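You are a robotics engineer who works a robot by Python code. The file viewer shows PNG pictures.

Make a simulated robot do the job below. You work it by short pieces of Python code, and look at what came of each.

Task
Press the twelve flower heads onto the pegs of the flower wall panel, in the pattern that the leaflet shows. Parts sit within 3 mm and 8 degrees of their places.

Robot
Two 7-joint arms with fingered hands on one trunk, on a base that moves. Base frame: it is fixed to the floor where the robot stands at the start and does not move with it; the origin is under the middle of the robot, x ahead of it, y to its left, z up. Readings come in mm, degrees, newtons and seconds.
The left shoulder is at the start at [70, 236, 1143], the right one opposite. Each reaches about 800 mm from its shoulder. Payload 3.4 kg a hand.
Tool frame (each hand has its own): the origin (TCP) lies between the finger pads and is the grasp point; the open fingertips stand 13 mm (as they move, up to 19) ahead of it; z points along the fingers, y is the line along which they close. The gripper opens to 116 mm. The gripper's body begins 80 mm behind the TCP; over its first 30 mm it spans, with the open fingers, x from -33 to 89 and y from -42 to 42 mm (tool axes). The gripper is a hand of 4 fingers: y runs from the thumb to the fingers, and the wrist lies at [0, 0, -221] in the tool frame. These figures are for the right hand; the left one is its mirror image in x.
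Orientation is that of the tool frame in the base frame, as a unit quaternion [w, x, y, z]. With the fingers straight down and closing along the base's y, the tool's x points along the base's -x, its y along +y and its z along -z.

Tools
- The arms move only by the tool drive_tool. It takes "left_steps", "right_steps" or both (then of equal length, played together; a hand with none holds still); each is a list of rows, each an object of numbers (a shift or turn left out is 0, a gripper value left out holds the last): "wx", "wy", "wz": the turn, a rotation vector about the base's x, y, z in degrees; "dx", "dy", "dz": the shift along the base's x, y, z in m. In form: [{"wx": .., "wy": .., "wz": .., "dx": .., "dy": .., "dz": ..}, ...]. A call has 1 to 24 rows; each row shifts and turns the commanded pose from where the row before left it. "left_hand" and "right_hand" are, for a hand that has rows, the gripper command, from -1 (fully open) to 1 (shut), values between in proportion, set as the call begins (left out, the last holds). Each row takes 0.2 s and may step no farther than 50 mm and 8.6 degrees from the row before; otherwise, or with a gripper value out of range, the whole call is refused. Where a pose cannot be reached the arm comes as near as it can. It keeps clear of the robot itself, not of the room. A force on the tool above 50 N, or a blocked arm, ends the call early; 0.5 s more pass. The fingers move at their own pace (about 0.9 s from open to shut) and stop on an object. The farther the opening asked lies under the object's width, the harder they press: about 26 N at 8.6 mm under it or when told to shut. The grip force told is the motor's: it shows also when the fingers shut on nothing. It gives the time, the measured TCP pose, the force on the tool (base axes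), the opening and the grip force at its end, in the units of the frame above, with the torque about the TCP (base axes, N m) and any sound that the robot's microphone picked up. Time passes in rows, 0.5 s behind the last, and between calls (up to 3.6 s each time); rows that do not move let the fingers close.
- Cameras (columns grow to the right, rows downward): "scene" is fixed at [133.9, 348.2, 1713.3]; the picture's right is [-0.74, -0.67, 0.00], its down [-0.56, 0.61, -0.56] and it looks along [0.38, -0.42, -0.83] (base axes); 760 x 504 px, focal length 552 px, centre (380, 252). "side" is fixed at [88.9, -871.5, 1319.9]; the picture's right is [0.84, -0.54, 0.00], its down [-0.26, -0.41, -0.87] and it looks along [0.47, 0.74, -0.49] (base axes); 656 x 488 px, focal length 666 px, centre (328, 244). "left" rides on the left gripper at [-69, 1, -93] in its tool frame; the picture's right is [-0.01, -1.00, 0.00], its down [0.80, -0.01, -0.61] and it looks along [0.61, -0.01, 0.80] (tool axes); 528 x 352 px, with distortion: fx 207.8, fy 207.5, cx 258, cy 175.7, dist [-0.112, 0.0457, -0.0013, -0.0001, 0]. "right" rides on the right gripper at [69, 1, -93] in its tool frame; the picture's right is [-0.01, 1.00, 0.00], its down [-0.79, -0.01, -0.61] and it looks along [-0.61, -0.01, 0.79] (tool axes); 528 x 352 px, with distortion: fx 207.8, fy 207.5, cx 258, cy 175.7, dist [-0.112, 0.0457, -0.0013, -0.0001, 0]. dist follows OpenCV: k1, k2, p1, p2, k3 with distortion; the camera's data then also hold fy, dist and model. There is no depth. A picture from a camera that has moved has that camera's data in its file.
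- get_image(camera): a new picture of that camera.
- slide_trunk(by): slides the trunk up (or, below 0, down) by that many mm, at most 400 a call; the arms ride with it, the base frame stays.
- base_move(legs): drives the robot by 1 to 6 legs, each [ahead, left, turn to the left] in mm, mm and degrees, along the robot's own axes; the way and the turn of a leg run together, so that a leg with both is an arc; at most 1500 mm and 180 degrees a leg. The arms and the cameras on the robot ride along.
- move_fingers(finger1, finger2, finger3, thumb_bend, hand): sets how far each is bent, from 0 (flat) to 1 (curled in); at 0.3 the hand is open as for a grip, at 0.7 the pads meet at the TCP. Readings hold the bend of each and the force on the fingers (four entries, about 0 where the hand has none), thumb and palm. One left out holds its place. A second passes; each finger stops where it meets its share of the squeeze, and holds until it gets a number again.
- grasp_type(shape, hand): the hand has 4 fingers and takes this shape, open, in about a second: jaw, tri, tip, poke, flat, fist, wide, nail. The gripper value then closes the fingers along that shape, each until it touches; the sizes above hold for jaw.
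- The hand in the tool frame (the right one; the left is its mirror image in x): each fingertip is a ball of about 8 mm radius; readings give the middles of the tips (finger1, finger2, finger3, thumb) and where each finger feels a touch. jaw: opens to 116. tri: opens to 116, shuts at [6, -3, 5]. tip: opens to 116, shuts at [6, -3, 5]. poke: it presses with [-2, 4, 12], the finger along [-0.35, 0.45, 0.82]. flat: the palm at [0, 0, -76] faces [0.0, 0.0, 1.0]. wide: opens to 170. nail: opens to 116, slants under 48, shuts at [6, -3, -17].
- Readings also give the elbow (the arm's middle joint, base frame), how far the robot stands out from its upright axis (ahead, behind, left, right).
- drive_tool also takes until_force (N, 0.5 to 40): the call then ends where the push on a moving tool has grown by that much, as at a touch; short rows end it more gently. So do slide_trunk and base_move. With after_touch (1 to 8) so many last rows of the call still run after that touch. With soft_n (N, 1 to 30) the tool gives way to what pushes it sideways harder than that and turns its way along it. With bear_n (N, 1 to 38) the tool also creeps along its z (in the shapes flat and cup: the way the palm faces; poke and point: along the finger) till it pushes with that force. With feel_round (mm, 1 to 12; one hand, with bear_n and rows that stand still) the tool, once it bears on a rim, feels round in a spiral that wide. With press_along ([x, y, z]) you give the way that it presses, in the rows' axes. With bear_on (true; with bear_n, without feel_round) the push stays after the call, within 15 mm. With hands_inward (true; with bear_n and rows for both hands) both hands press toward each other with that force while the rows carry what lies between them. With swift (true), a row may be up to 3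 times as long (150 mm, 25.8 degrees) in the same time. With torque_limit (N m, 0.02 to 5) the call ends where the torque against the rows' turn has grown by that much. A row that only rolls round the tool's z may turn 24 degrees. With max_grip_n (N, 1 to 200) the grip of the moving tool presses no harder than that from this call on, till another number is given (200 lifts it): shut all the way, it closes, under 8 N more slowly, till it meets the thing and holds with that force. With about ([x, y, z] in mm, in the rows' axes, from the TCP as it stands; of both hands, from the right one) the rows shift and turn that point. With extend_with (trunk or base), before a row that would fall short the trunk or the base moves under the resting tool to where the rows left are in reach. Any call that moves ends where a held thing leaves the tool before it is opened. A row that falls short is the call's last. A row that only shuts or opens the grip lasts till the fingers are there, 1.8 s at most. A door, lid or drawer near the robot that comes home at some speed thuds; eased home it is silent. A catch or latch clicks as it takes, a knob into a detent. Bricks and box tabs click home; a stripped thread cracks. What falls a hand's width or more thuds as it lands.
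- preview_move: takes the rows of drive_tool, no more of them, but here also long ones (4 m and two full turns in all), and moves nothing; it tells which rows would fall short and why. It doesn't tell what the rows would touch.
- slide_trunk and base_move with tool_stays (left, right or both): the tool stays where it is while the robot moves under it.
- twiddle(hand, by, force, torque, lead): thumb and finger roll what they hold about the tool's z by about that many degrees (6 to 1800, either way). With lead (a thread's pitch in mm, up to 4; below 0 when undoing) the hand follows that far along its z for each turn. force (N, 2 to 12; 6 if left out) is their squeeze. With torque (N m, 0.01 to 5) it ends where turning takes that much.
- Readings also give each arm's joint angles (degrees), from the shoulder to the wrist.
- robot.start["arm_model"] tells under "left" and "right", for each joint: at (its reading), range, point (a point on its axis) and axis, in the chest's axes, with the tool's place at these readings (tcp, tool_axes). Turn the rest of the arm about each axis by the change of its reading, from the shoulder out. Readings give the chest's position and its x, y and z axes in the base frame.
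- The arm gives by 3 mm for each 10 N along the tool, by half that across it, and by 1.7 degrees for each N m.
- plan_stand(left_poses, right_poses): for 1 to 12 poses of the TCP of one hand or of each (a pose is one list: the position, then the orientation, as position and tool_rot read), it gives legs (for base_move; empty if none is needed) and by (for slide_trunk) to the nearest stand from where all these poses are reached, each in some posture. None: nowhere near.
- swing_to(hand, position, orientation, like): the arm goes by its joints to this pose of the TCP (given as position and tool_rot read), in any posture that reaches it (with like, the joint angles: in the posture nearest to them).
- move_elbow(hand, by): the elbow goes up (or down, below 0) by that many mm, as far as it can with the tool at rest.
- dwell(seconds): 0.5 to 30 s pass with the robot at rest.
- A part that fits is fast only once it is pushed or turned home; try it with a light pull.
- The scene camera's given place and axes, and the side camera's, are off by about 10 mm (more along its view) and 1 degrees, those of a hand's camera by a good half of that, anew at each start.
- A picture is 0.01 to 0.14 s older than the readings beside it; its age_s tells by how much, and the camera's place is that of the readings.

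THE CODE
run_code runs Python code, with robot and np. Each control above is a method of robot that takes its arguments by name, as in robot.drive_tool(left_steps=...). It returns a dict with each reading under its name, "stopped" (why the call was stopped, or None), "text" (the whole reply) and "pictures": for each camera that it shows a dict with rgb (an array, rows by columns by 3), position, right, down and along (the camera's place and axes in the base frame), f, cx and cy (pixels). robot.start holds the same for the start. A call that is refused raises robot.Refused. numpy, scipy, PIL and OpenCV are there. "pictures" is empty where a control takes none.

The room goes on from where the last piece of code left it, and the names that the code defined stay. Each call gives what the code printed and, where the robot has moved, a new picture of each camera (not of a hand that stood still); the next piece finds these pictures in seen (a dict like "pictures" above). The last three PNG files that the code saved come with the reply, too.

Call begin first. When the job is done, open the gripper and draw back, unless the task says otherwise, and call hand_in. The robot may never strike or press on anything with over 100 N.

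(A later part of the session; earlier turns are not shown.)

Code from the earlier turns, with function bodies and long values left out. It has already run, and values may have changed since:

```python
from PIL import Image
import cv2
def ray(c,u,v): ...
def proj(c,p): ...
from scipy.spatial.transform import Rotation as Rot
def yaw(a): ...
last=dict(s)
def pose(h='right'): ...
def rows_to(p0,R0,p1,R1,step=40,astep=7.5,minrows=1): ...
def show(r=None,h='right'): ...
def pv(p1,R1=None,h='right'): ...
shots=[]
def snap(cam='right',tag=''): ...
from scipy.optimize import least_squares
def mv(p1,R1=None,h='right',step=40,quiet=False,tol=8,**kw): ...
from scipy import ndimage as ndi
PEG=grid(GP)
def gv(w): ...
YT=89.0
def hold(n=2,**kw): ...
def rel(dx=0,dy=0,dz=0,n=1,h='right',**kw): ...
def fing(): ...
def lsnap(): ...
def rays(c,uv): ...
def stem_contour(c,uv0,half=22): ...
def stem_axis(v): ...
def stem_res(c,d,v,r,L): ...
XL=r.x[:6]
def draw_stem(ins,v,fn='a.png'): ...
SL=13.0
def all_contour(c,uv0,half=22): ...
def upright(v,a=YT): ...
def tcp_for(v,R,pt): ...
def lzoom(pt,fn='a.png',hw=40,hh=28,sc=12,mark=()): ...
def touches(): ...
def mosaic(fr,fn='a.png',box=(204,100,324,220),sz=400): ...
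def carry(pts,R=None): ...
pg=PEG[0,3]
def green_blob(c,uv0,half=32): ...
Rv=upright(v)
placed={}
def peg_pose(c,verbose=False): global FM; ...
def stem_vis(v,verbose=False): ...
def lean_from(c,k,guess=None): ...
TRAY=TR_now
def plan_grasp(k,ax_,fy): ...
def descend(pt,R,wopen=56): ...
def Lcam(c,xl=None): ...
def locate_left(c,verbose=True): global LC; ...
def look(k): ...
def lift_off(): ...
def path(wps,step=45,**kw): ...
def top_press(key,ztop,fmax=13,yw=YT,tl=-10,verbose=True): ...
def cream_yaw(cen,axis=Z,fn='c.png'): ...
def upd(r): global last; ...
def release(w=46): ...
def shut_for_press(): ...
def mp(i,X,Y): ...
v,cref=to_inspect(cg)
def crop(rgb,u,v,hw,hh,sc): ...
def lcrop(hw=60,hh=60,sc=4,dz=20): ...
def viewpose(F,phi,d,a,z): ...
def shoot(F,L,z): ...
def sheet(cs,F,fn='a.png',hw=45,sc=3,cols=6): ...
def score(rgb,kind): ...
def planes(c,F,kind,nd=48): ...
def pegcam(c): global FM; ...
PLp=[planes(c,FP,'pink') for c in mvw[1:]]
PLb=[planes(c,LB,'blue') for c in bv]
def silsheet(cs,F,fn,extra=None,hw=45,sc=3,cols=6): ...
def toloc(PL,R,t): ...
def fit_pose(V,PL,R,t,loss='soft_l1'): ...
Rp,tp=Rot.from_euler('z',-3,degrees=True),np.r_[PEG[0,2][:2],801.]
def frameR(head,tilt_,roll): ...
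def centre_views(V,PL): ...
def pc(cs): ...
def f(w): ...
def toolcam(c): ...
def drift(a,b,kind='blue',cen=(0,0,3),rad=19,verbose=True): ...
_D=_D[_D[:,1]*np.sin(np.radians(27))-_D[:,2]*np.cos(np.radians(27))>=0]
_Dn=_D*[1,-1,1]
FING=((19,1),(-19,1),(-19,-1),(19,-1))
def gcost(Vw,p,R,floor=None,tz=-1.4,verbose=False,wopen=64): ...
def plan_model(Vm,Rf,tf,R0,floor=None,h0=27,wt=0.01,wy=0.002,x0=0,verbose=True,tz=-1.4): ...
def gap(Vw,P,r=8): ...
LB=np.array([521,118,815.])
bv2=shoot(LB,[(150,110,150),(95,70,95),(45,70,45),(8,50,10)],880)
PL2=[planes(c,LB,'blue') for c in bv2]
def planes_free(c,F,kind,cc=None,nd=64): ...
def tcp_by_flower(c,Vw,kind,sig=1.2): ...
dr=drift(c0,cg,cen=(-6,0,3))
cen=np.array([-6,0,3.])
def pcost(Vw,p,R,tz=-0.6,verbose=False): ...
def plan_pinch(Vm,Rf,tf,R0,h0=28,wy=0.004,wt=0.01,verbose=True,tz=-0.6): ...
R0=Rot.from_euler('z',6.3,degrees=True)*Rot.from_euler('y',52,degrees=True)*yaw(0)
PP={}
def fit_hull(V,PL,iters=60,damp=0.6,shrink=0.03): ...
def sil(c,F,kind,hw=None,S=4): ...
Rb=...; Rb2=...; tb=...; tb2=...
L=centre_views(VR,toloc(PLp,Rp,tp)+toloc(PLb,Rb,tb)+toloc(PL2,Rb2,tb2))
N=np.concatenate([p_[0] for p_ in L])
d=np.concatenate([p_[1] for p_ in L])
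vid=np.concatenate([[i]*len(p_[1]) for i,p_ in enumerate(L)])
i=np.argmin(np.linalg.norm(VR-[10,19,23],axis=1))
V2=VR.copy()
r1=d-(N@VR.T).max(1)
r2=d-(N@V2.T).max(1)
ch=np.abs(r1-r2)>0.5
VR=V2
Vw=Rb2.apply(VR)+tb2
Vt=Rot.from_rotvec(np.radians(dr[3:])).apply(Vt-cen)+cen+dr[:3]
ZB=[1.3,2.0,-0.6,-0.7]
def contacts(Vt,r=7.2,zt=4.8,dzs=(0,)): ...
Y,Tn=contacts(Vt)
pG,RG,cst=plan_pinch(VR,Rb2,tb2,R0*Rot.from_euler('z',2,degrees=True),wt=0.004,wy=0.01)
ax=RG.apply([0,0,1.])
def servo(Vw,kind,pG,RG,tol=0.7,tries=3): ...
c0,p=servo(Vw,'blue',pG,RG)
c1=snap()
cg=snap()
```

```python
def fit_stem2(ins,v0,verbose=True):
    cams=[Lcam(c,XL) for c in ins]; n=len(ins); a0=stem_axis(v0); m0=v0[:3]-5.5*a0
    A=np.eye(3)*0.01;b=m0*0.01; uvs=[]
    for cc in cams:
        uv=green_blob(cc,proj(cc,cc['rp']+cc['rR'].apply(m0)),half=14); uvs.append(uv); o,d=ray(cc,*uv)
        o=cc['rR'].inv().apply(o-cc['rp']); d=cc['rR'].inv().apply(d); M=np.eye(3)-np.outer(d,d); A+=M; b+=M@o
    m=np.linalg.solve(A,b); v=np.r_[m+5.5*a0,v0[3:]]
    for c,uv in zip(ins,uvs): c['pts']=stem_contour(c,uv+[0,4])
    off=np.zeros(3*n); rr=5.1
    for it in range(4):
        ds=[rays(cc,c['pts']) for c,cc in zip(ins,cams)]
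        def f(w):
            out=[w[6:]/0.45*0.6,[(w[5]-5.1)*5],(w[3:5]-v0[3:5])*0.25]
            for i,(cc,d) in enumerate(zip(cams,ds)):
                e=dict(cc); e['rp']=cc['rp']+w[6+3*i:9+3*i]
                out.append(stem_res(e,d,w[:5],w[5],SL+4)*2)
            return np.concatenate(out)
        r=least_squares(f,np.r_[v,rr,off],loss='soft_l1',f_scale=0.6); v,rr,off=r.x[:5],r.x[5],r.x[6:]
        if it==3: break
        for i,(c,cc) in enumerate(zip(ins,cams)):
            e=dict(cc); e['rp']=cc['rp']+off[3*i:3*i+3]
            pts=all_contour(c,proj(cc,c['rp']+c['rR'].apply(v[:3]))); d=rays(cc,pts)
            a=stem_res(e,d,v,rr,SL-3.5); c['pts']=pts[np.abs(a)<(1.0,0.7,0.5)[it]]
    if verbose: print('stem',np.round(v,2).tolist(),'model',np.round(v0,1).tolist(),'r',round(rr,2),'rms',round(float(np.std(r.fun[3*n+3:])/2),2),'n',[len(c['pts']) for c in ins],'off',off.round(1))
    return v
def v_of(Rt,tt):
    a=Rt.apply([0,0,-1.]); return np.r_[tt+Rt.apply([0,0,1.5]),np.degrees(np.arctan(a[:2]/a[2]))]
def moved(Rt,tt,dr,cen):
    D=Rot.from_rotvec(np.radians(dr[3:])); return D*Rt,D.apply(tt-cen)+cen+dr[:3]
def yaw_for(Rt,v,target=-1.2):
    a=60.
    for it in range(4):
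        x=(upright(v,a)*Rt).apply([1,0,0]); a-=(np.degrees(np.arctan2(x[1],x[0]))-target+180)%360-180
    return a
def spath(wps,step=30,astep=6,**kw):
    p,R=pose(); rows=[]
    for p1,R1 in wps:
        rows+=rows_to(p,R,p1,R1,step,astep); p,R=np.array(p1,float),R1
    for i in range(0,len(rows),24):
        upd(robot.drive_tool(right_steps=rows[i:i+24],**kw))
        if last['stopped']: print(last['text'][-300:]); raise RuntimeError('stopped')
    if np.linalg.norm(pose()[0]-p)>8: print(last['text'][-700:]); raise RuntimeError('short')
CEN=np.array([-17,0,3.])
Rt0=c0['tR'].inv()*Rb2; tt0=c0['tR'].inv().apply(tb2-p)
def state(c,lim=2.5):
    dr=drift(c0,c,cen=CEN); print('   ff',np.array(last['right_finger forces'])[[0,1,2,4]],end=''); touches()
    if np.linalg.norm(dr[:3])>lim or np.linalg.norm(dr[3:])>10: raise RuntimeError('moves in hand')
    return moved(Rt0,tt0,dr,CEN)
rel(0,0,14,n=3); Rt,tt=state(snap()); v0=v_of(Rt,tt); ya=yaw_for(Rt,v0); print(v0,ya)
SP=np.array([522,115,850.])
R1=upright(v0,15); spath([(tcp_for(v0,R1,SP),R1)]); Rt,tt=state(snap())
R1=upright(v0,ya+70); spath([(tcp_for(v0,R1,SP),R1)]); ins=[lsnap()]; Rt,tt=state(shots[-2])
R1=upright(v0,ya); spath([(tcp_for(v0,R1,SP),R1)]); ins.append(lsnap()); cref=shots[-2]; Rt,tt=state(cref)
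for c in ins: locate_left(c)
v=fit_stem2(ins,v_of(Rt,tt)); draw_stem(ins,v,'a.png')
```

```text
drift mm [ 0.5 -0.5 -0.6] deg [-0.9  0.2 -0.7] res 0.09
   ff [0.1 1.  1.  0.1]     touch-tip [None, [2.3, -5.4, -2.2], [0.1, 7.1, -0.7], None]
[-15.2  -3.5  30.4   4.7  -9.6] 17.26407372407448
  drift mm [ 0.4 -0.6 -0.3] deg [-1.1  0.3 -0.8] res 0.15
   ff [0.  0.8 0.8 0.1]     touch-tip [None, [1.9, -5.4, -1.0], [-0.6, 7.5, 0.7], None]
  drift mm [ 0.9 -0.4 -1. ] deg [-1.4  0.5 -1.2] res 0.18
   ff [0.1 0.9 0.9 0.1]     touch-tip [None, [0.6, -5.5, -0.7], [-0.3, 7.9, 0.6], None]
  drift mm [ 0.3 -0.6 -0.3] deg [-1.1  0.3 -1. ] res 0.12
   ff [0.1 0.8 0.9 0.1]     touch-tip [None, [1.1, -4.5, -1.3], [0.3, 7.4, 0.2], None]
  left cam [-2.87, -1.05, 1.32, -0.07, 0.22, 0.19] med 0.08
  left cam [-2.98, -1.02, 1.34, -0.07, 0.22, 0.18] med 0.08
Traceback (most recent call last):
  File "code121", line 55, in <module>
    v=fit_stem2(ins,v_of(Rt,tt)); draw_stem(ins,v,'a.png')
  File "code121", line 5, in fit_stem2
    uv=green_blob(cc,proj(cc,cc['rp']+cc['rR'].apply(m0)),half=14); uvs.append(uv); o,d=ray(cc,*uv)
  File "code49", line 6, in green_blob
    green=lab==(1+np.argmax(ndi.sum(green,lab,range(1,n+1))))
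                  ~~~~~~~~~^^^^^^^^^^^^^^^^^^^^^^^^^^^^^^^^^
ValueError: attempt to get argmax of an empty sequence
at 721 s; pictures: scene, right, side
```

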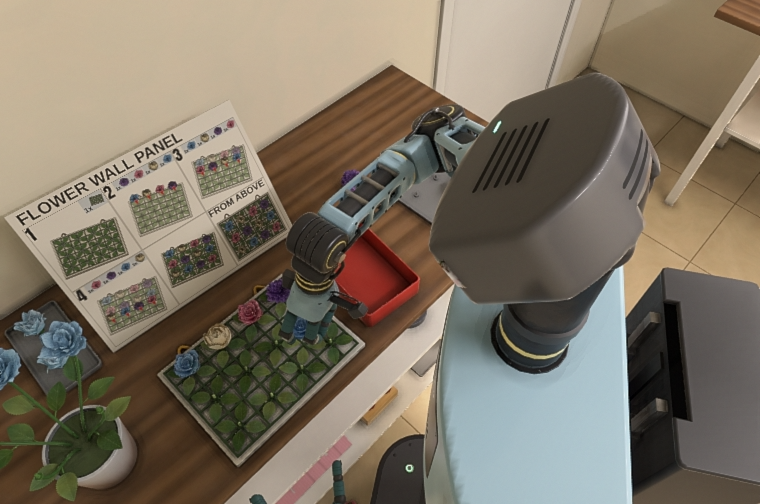

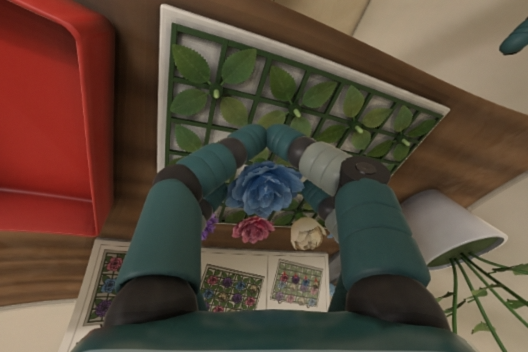

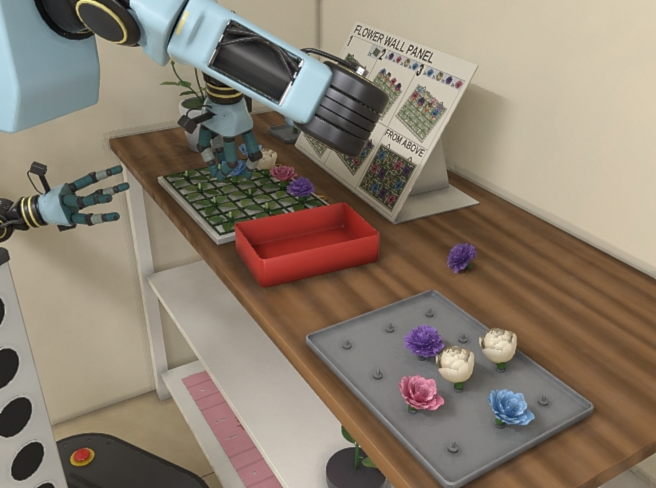

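```python
v0=v_of(Rt,tt)
for c in ins: c['pts']=np.zeros((0,2))
draw_stem(ins,v0,'a.png')
```

```text
at 721 s; pictures: a.png
```

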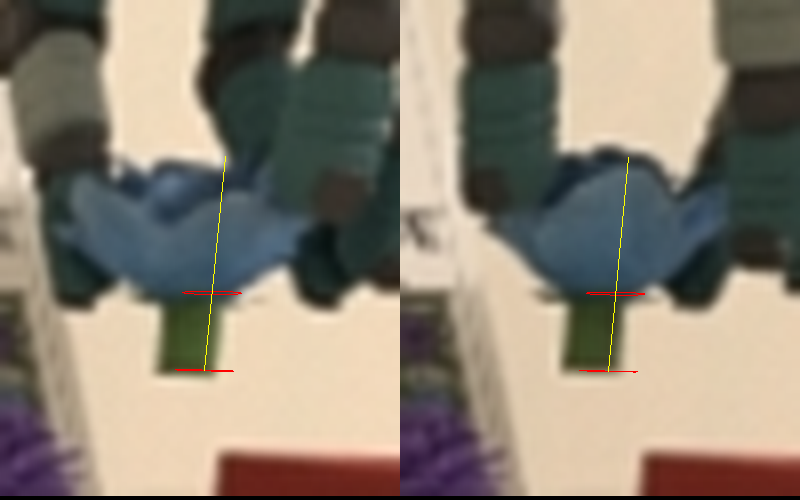

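```python
def green_blob(c,uv0,half=32):
    u0,v0=int(uv0[0]),int(uv0[1]); x0,y0=u0-half,max(0,v0-half)
    im=cv2.GaussianBlur(c['rgb'][y0:v0+half,x0:u0+half].astype('f'),(0,0),0.7); R,G,B=im[...,0],im[...,1],im[...,2]
    green=ndi.binary_opening((G>R*1.1)&(G>B*1.45)&(G>35),iterations=2); lab,n=ndi.label(green)
    green=lab==(1+np.argmax(ndi.sum(green,lab,range(1,n+1))))
    yy,xx=np.nonzero(green); return np.array([x0+xx.mean(),y0+yy.mean()])
def right_of(cl):
    i=[j for j,s in enumerate(shots) if s is cl][0]; return shots[i-1]
for c in ins:
    p_,R_,n_=peg_pose(right_of(c),True); c['rp']=p_; c['rR']=R_
v=fit_stem2(ins,v0); draw_stem(ins,v,'a.png')
```

```text
pegs [(1, 3), (2, 3)] [ 0.  -0.2 -0.1  0.4] corr [2.6 1.3 0. ]
   pegs [(2, 1), (2, 2), (2, 3)] [-0.1  0.1  0.2  0.1 -0.  -0.1] corr [2.3 1.4 0.5]
Traceback (most recent call last):
  File "code123", line 11, in <module>
    v=fit_stem2(ins,v0); draw_stem(ins,v,'a.png')
  File "code121", line 5, in fit_stem2
    uv=green_blob(cc,proj(cc,cc['rp']+cc['rR'].apply(m0)),half=14); uvs.append(uv); o,d=ray(cc,*uv)
  File "code123", line 5, in green_blob
    green=lab==(1+np.argmax(ndi.sum(green,lab,range(1,n+1))))
                  ~~~~~~~~~^^^^^^^^^^^^^^^^^^^^^^^^^^^^^^^^^
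ValueError: attempt to get argmax of an empty sequence
at 721 s; pictures: none, as the robot has not moved
```

```python
for c in ins:
    cc=Lcam(c); u,v_=proj(cc,c['rp']+c['rR'].apply(v0[:3]-5.5*stem_axis(v0))); print(u,v_,c['rgb'][int(v_),int(u)-4:int(u)+5].tolist())
def green_blob(c,uv0,half=32):
    u0,v0=int(uv0[0]),int(uv0[1]); x0,y0=u0-half,max(0,v0-half)
    im=cv2.GaussianBlur(c['rgb'][y0:v0+half,x0:u0+half].astype('f'),(0,0),0.5); R,G,B=im[...,0],im[...,1],im[...,2]
    green=ndi.binary_opening((G>R*1.02)&(G>B*1.4)&(G>25),iterations=1); lab,n=ndi.label(green)
    green=lab==(1+np.argmax(ndi.sum(green,lab,range(1,n+1))))
    yy,xx=np.nonzero(green); return np.array([x0+xx.mean(),y0+yy.mean()])
v=fit_stem2(ins,v0); draw_stem(ins,v,'a.png')
```

```text
320.4939407485611 74.67750475526489 [[211, 199, 169], [109, 109, 76], [61, 71, 34], [62, 76, 38], [62, 78, 38], [65, 81, 41], [71, 86, 45], [91, 100, 61], [160, 157, 122]]
318.1986199081645 74.44006534345874 [[162, 154, 124], [77, 80, 48], [56, 66, 33], [57, 69, 35], [58, 69, 36], [57, 67, 36], [60, 65, 36], [112, 108, 80], [207, 193, 164]]
stem [-16.25, -3.59, 31.37, 4.5, -11.09] model [-15.5, -3.5, 30.8, 4.8, -9.5] r 4.85 rms 0.12 n [40, 41] off [ 0.  -0.  -0.1  0.   0.   0.1]
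at 721 s; pictures: a.png
```

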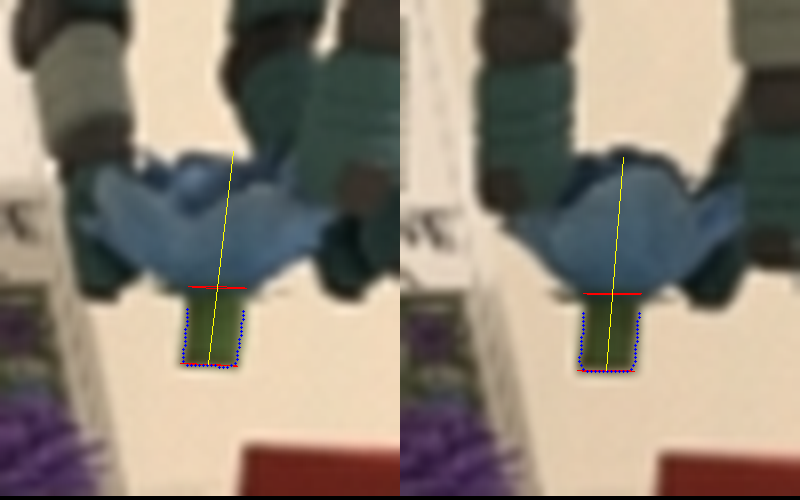

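```python
def hover2(key,yw,zt=850):
    global pg,Rv
    pg=PEG[key]; Rv=upright(v,yw)
    spath([(tcp_for(v,Rv,[pg[0],pg[1],zt]),Rv),(tcp_for(v,Rv,[pg[0],pg[1],830]),Rv)])
    c,sp=stem_vis(v); rel(*(pg+[0,0,11]-sp),n=2)
    c,sp=stem_vis(v,True); print('hover',sp-pg)
    for it in range(4):
        e=(pg-sp)[:2]
        if np.linalg.norm(e)<0.6 and sp[2]-pg[2]<9.5: break
        rel(e[0]*0.8,e[1]*0.8,-min(2.5,max(0,sp[2]-pg[2]-8))); c,sp=stem_vis(v); print('     ',sp-pg)
    drift(cref,c,cen=CEN); return c,sp
c,sp=hover2((1,3),ya)
lzoom(pg+[0,0,10],'a.png',hw=30,hh=28,mark=[pg,sp]); state(c)
```

```text
pegs [(2, 1), (2, 3)] [-0.   0.1  0.   0. ] corr [2.3 0.7 0.5]
hover [ 0.9  0.8 11.5]
      [0.8 0.4 9.6]
      [-0.5 -0.9  8.6]
      [1.3 1.  7.4]
      [ 0.5 -0.8  7. ]
  drift mm [ 0.2  0.  -0.2] deg [-0.3  0.  -0.3] res 0.08
  drift mm [ 0.4 -0.6 -0.4] deg [-1.3  0.1 -1.1] res 0.16
   ff [0.  0.9 0.9 0. ]     touch-tip [None, [0.3, -5.3, -0.1], [-0.5, 7.1, 0.9], None]
at 729 s; pictures: scene, right, side, a.png
```

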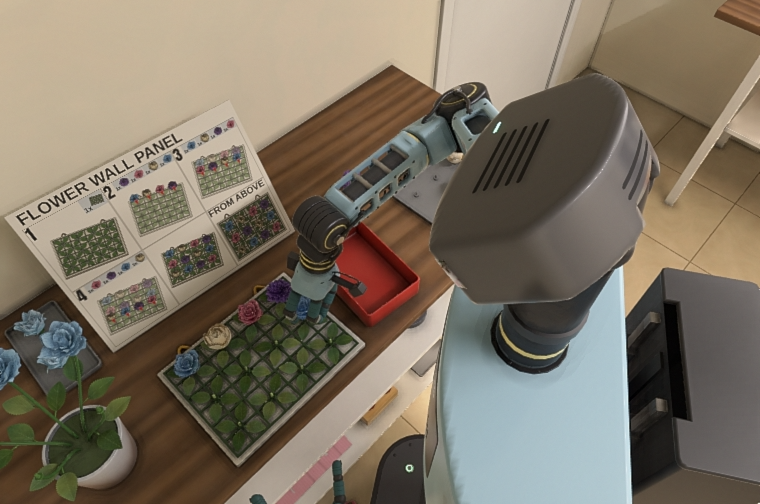

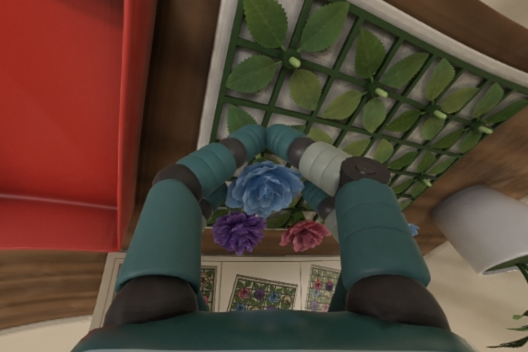

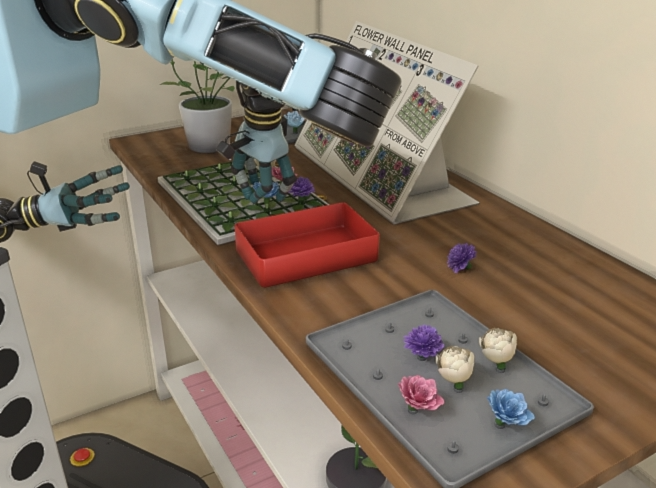

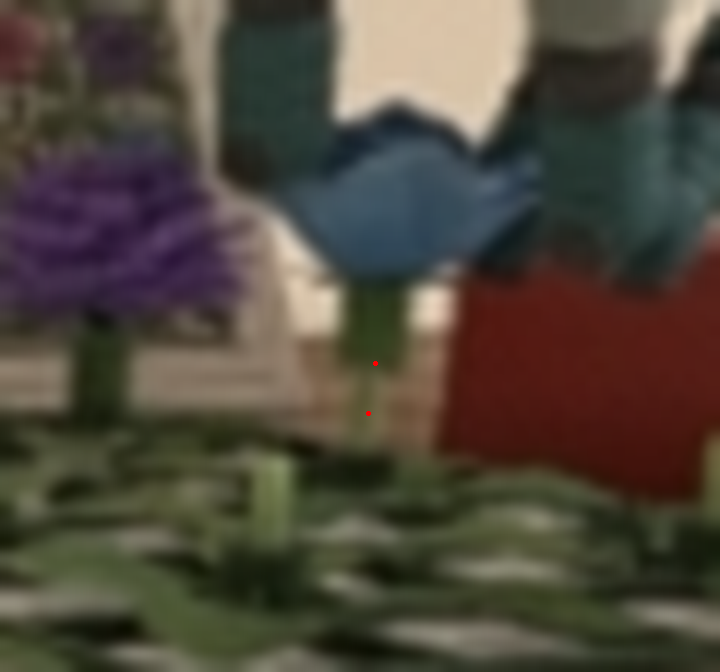

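```python
def sdown(dz,dxy=(0,0),**kw):
    upd(robot.drive_tool(right_steps=[dict(dx=dxy[0]/1000,dy=dxy[1]/1000,dz=-dz/1000),{},{}],**kw))
    c,sp=stem_vis(v); F=np.array(last['right_mean force']); dr=drift(cref,c,cen=CEN,verbose=False)
    print('stem',np.round(sp-pg,1),'F',F.round(1),'ff',np.array(last['right_finger forces'])[[0,1,2,4]],'drift',dr[:3].round(1),dr[3:].round(0))
    return c,sp,F,dr
def seat(grip=5,fmax=7.5,n=12):
    global c,sp
    tight=False
    for it in range(n):
        h=sp[2]-pg[2]; e=(pg-sp)[:2]; kw={}
        if not tight and h<5.3: kw=dict(max_grip_n=grip); tight=True
        dxy=e*0.5 if (h>5.5 and np.linalg.norm(e)>0.5) else (np.clip(F[:2]*0.2,-0.4,0.4) if it and h<3.5 else (0,0))
        c,sp,F,dr=sdown(1.3,dxy,**kw)
        if F[2]>fmax or np.linalg.norm(dr[:3])>2.2 or np.linalg.norm(dr[3:])>7 or sp[2]-pg[2]<-7: break
    touches(); return lzoom(pg+[0,0,12],'a.png',hw=30,hh=32,mark=[pg,sp])
seat(5);
```

```text
stem [ 0.2 -1.   6.5] F [-0.2 -0.   0. ] ff [0.  0.9 0.9 0. ] drift [ 0.2  0.  -0.2] [-0.  0. -0.]
stem [-1.  -0.   4.8] F [-0.1 -0.7  0.3] ff [0.1 0.7 1.  0.1] drift [ 0.4 -0.2 -0.7] [ 0. -2. -0.]
stem [-0.8 -0.2  4.5] F [ 0.1 -0.7 -0.1] ff [0.  4.2 4.4 0. ] drift [ 0.4 -0.1 -1.3] [ 1. -2. -1.]
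stem [-0.3  0.6  3.2] F [-0.1 -0.5  1.8] ff [0.  4.  4.5 0. ] drift [ 0.3 -0.1 -1.3] [ 1. -1. -1.]
stem [-0.8  0.2  3.1] F [ 0.  -0.6  1.7] ff [0.1 4.2 4.2 0. ] drift [ 0.2  0.1 -1.6] [ 1. -2. -1.]
stem [-0.  -0.   1.9] F [ 0.  -0.2  2.8] ff [0.1 4.2 3.9 0. ] drift [ 0.3  0.2 -1.9] [ 1. -0. -1.]
stem [-0.1  0.1  1. ] F [-0.2 -0.2  2.5] ff [0.1 4.4 4.  0. ] drift [ 0.2  0.2 -1.9] [ 1. -1. -1.]
stem [-0.6 -0.2 -2.3] F [ 0.  -0.2 -0. ] ff [0.  2.3 2.  0. ] drift [ 1.4  0.6 -5. ] [-0. -4. -0.]
     touch-tip [None, [1.1, -2.9, -3.1], [0.5, 1.7, -4.2], None]
at 740 s; pictures: scene, right, side, a.png
```

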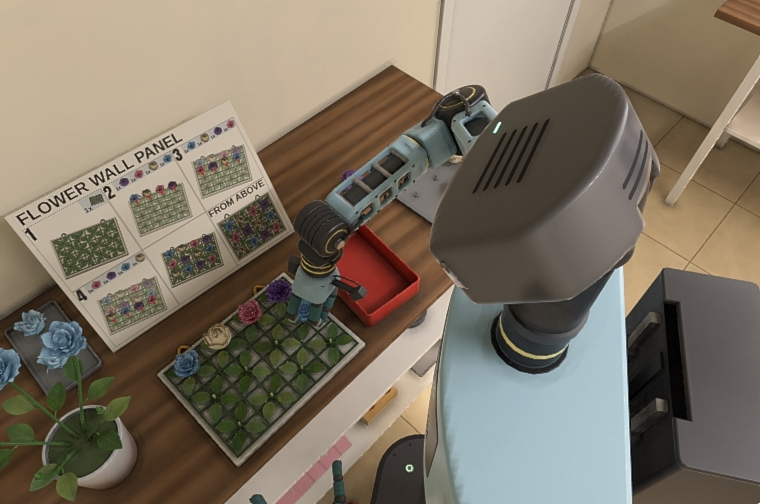

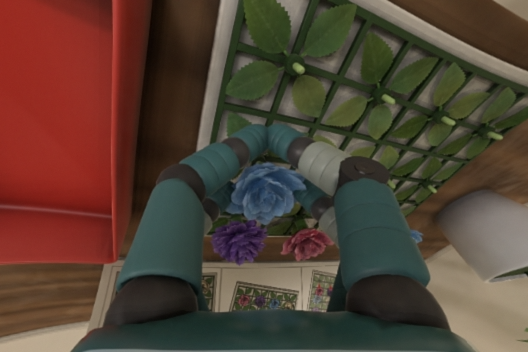

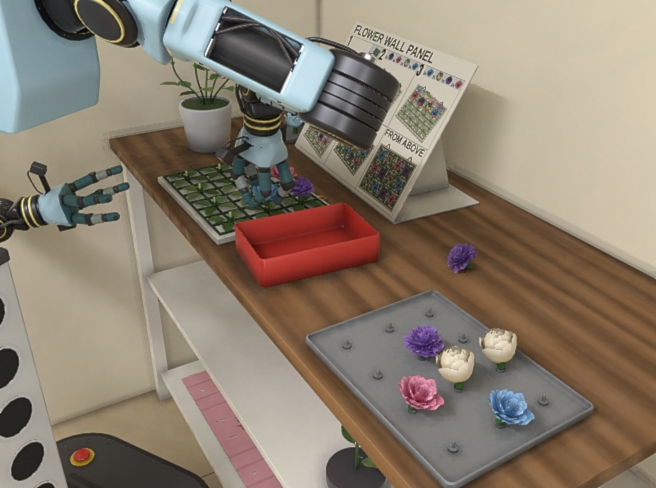

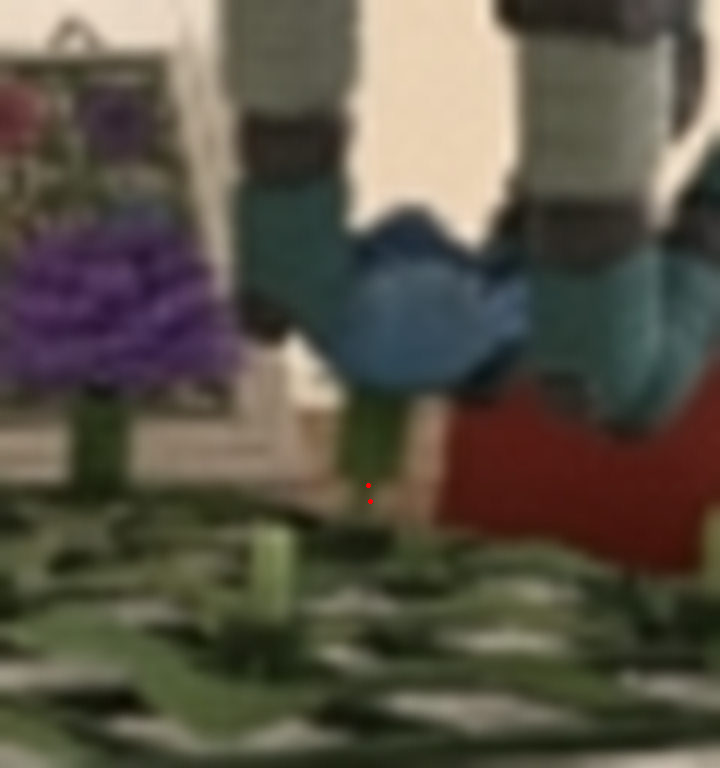

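```python
hold(3,right_hand=gv(62)); im0=lzoom(pg+[0,0,12],None,hw=30,hh=32,mark=[pg]); rel(0,0,55,n=5)
im1=lzoom(pg+[0,0,12],None,hw=30,hh=32,mark=[pg]); W=Image.new('RGB',(1440,768)); W.paste(im0,(0,0)); W.paste(im1,(720,0)); W.save('a.png')
```

```text
at 745 s; pictures: scene, right, side, a.png
```

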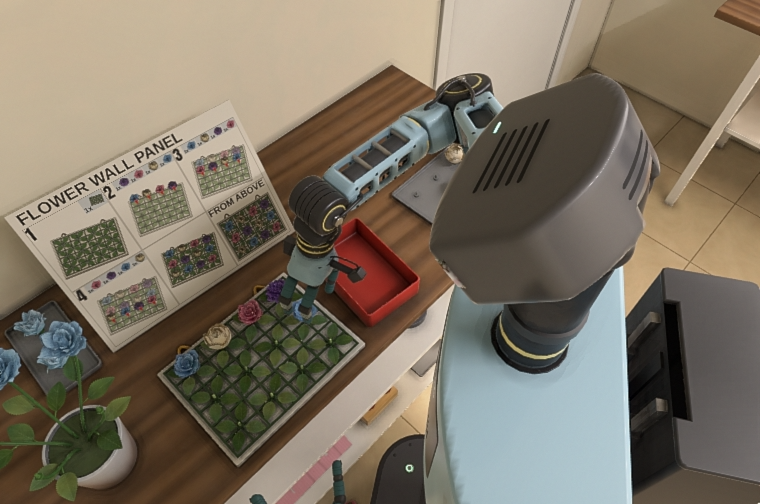

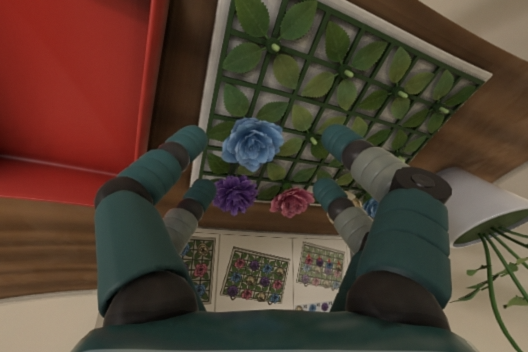

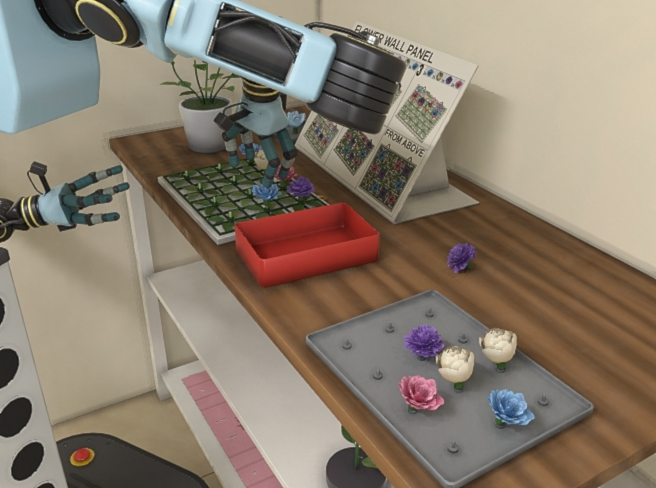

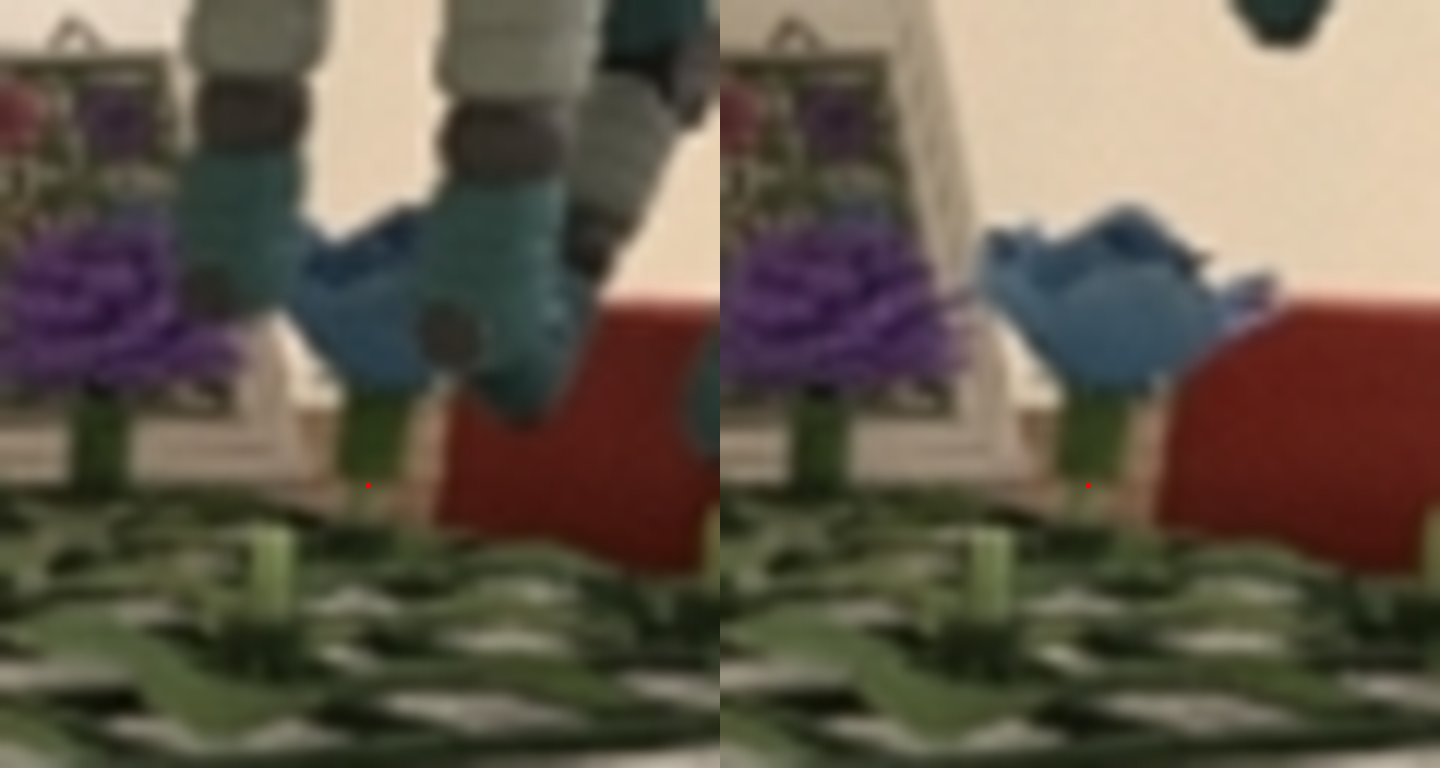

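```python
placed[(1,3)]='blue'
path([([565,95,900],yaw(YT))]); shut_for_press(); im=top_press((1,3),846); im.save('b.png')
lzoom(PEG[1,3]+[0,0,15],'a.png',hw=50,hh=32,sc=9,mark=[PEG[1,3]]); show()
```

```text
>>> heard: snap at 760.7
press (pad bottom z, N) [(848.2, -0.4), (846.1, 0.1), (846.0, 2.2), (845.5, 3.6), (844.1, 5.4), (843.5, 7.2), (841.8, 6.9), (840.7, 6.1), (839.5, 7.7), (838.9, 10.7), (838.5, 12.5), (838.4, 17.9)] side [ 2.7 -0.2] off [1.6 1.3]
right t 764.1 p [565.1 100.4 886.4] rot [ 7.5 -8.  89.1] F [-0.2, -1.2, 0.2] T [0.0, -0.01, 0.01] w 0.0 g 14.7 stop None
at 764 s; pictures: scene, right, side, b.png, a.png
```

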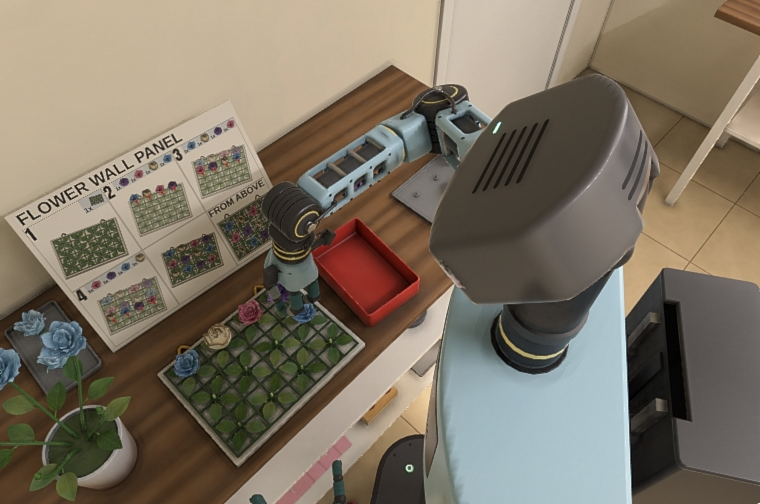

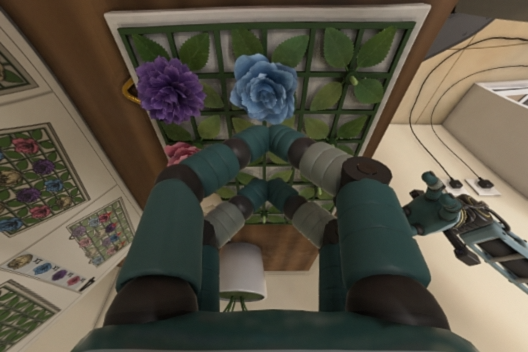

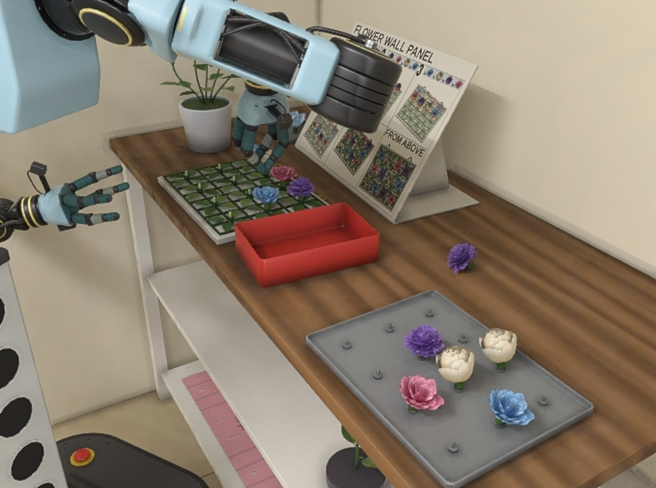

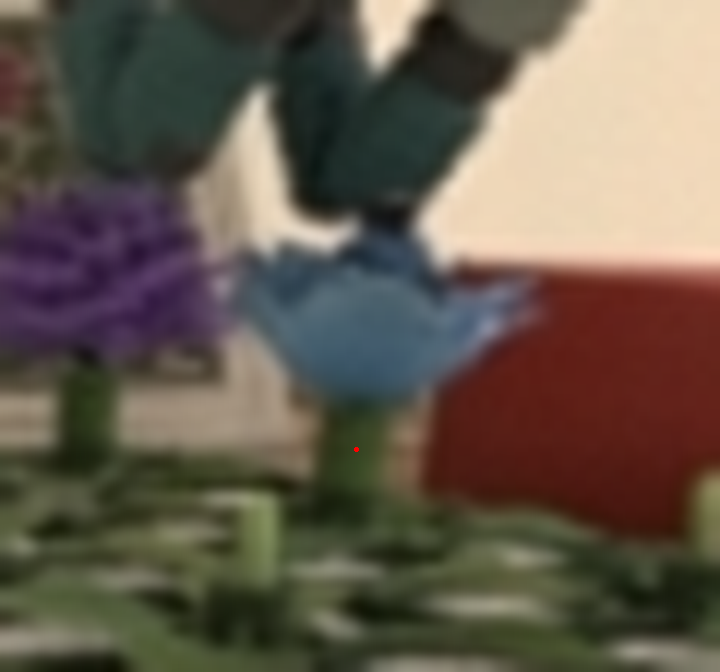

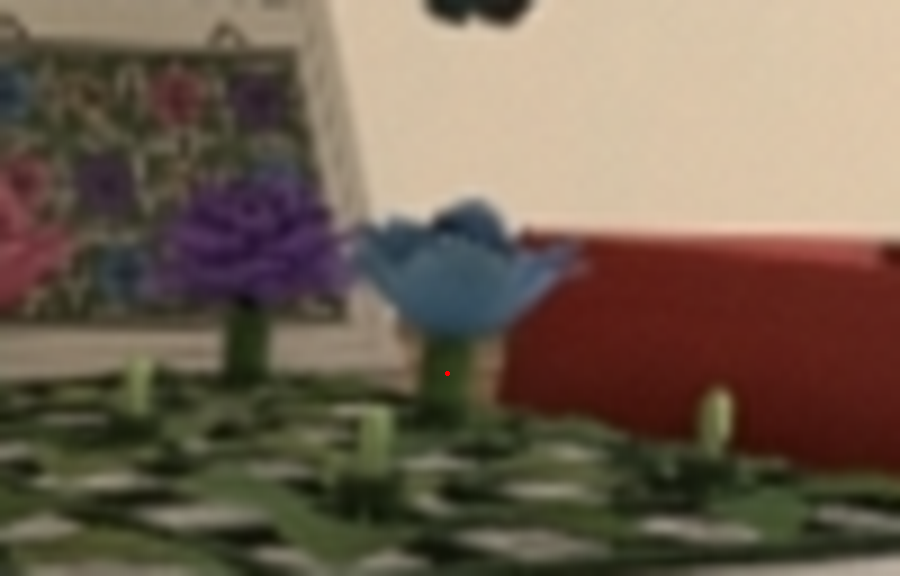

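```python
carry([[600,-50,910],[590,-300,905]])
k=(1,2); ax_,fy=look(k); fy=cream_yaw(TRAY[k]+ax_*35)
pt,Rg,a=plan_grasp(k,ax_,fy); print(pt,fy,a)
mv([pt[0],pt[1],880],yaw(YT),quiet=True); show()
```

```text
lean [-3.4 15.3] req 22.0
  yaw (59.0, 0.696, array([59.]))
  cream yaw (1.0, 0.81, array([1.]))
[ 544.7 -433.4  829.1] 2.0 [-0.1  0.2  1. ]
right t 772.9 p [ 545.9 -433.8  880.9] rot [ 0.1  0.3 89. ] F [-0.2, -0.2, 0.1] T [0.02, 0.01, 0.01] w 57.9 g 0.0 stop None
at 773 s; pictures: scene, right, side, c.png
```

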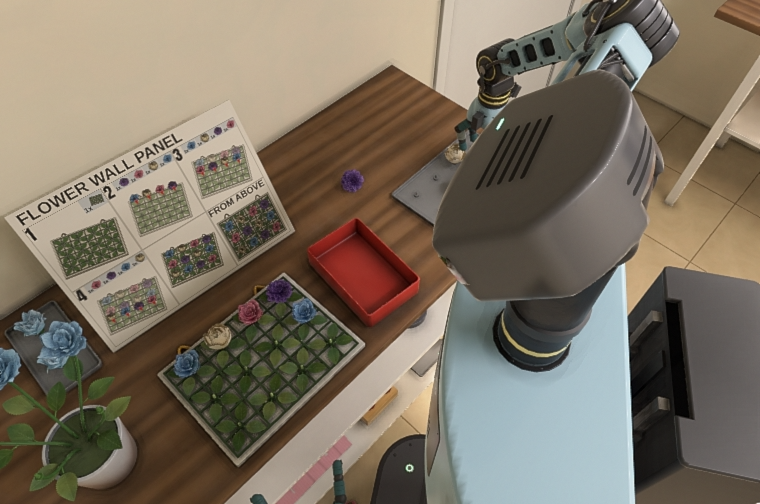

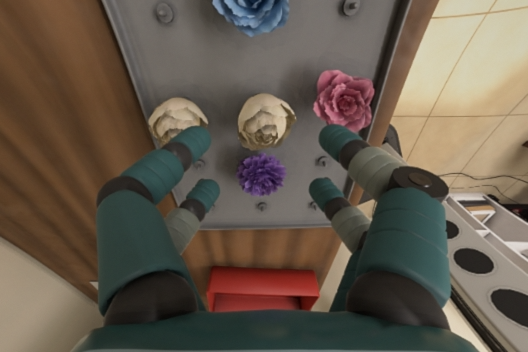

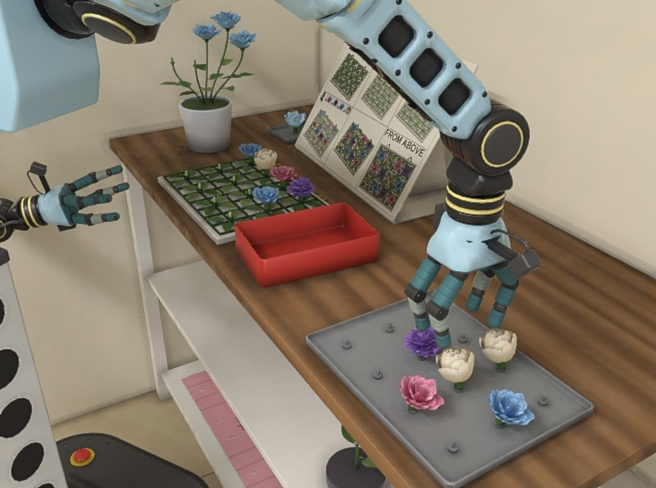

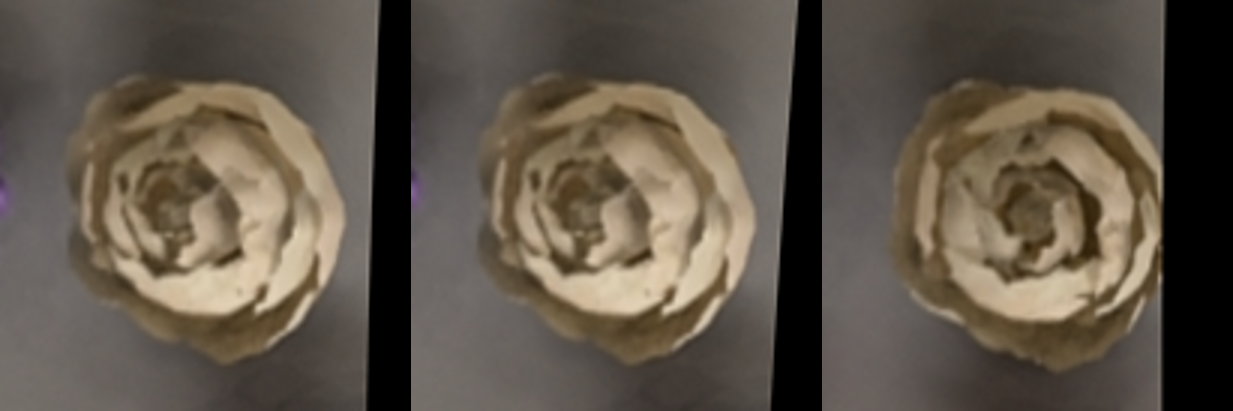

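```python
ct=[s for s in shots if s['cam']=='right'][-1]; r1=lean_from(ct,k); print(np.degrees(np.arctan(r1[0][:2]/r1[0][2])),r1[1])
ax2=(ax_+r1[0]); ax2/=np.linalg.norm(ax2)
assert np.degrees(np.arccos(ax_@r1[0]))<6
pt,Rg,a=plan_grasp(k,ax2,fy)
fr=[descend(pt,Rg)]
hold(1,right_hand=1,max_grip_n=1.5); fing(); touches(); hold(2); fing(); touches(); fr.append(snap()); mosaic(fr,sz=500); drift(fr[0],fr[1],cen=(0,0,3),rad=15)
```

```text
[-4.9 15.5] 23.08643880858307
grasp err [-0.5  1.2 -0. ]
w 28.9 g 1.2 ff [0.5, 1.2, 0.7, 0.0, 0.8, 0.0] tips [[19.0, 25.0, 5.7], [-18.9, 17.4, 5.1], [-19.0, -24.9, 5.0], [18.4, -24.8, 5.0]] F [0.0, 0.3, -0.3] T [-0.01, 0.03, 0.04]
     touch-tip [[-5.9, -4.8, -1.9], [5.1, -5.0, -0.4], [5.3, 4.8, -1.4], [-4.9, 6.2, -1.8]]
w 30.1 g 1.7 ff [1.4, 1.1, 1.3, 0.0, 1.1, 0.0] tips [[18.7, 24.4, 4.5], [-18.6, 18.3, 4.1], [-19.3, -24.4, 5.7], [18.9, -23.4, 4.4]] F [0.1, 0.3, 0.5] T [0.0, 0.02, 0.02]
     touch-tip [[-5.0, -4.2, -0.6], [5.6, -5.4, 0.1], [6.2, 4.3, -1.5], [-4.8, 5.6, -1.2]]
  drift mm [-1.5 -0.5 -0.4] deg [0.  1.9 1.8] res 0.1
at 779 s; pictures: scene, right, side, a.png
```

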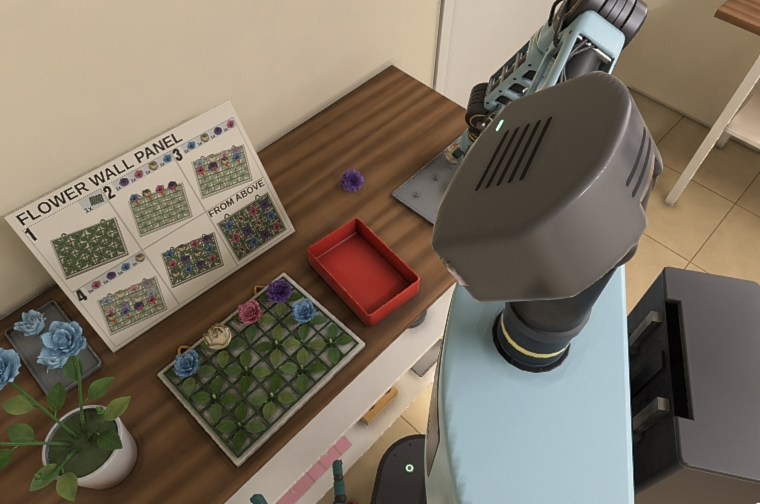

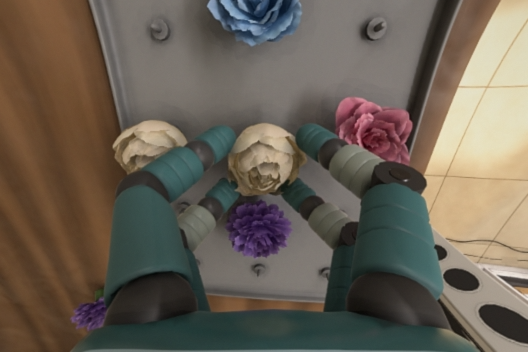

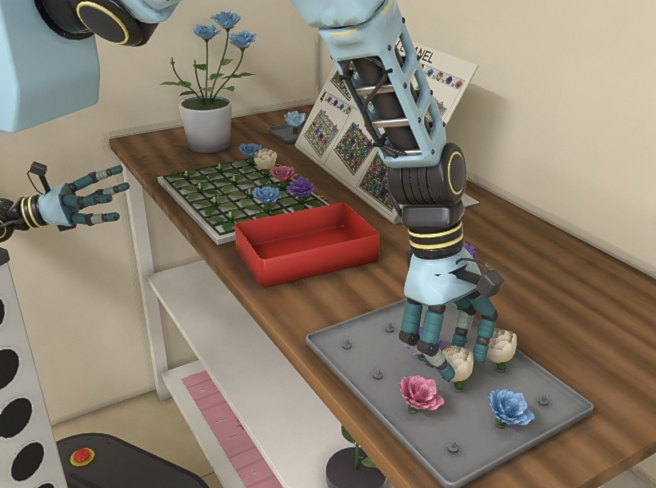

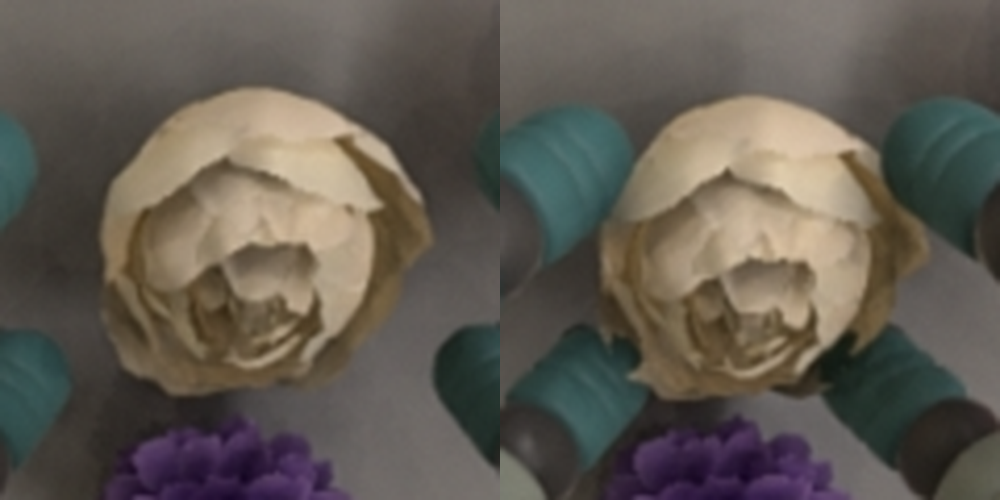

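```python
def lsnap2():
    cl=lsnap(); p_,R_,n_=peg_pose(shots[-2],True); cl['rp']=p_; cl['rR']=R_; locate_left(cl,False); return cl
def chk(c,lim=2.5,rad=17):
    dr=drift(cg,c,cen=CEN,rad=rad); print('   ff',np.array(last['right_finger forces'])[[0,1,2,4]],end=''); touches()
    if np.linalg.norm(dr[:3])>lim or np.linalg.norm(dr[3:])>10: raise RuntimeError('moves in hand')
    return dr
def bring(v0,yw=YT,SP=(522,115,852),zc=858):
    global ins,cref
    p,R=pose(); up_=lambda a_:upright(v0,a_); T=lambda R_,pt:(tcp_for(v0,R_,pt),R_)
    spath([([p[0],p[1],p[2]+22],R),T(up_(YT),[max(p[0],545),p[1]+5,zc])],step=30); chk(snap())
    spath([T(up_(YT+15),[590,-230,zc]),T(up_(YT+45),[580,-50,zc]),T(up_(yw+70),SP)],step=35)
    ins=[lsnap2()]; chk(shots[-2])
    spath([T(up_(yw),SP)]); ins.append(lsnap2()); cref=shots[-2]; chk(cref)
CEN=np.array([0,0,3.]); cg=fr[-1]
lift_off(); chk(snap())
v0=np.array([-1,0,45.,0,0]); bring(v0)
v=fit_stem2(ins,v0); draw_stem(ins,v,'a.png')
```

```text
drift mm [ 0. -0. -0.] deg [-0.1  0.1 -0.1] res 0.02
   ff [1.4 1.1 1.3 1.1]     touch-tip [[-5.1, -4.3, -0.2], [4.6, -5.1, 0.3], [6.6, 4.3, -1.8], [-5.4, 5.4, -2.1]]
  drift mm [ 0.  -0.1 -0.1] deg [-0.1  0.3 -0.1] res 0.06
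   ff [1.4 1.1 1.4 1.1]     touch-tip [[-4.7, -4.3, -0.1], [3.8, -5.6, -0.1], [5.9, 5.7, -2.2], [-5.0, 5.2, -1.9]]
   pegs [(1, 1), (1, 2)] [-0.  -0.2 -0.   0.1] corr [ 2.   0.8 -1.1]
  drift mm [ 0.1 -0.2 -0.8] deg [-0.6  1.6  0.6] res 0.16
   ff [1.3 1.  1.4 1.2]     touch-tip [[-5.3, -6.3, -1.5], [3.7, -5.6, -0.1], [5.9, 3.3, -1.1], [-4.9, 5.7, -1.1]]
   pegs [(2, 3)] [-0.1  0.1] corr [1.5 1.5 0.2]
  drift mm [-0.  -0.2 -0.6] deg [-0.2  1.1  1.1] res 0.1
   ff [1.2 1.2 1.4 1.2]     touch-tip [[-4.0, -5.6, -1.9], [5.0, -5.3, -0.6], [5.8, 3.8, -2.4], [-5.0, 5.0, -2.5]]
stem [2.69, -2.14, 40.06, -0.21, -0.55] model [-1.0, 0.0, 45.0, 0.0, 0.0] r 4.83 rms 0.15 n [40, 42] off [-0.  -0.   0.7  0.  -0.  -0.7]
at 789 s; pictures: scene, right, side, a.png
```

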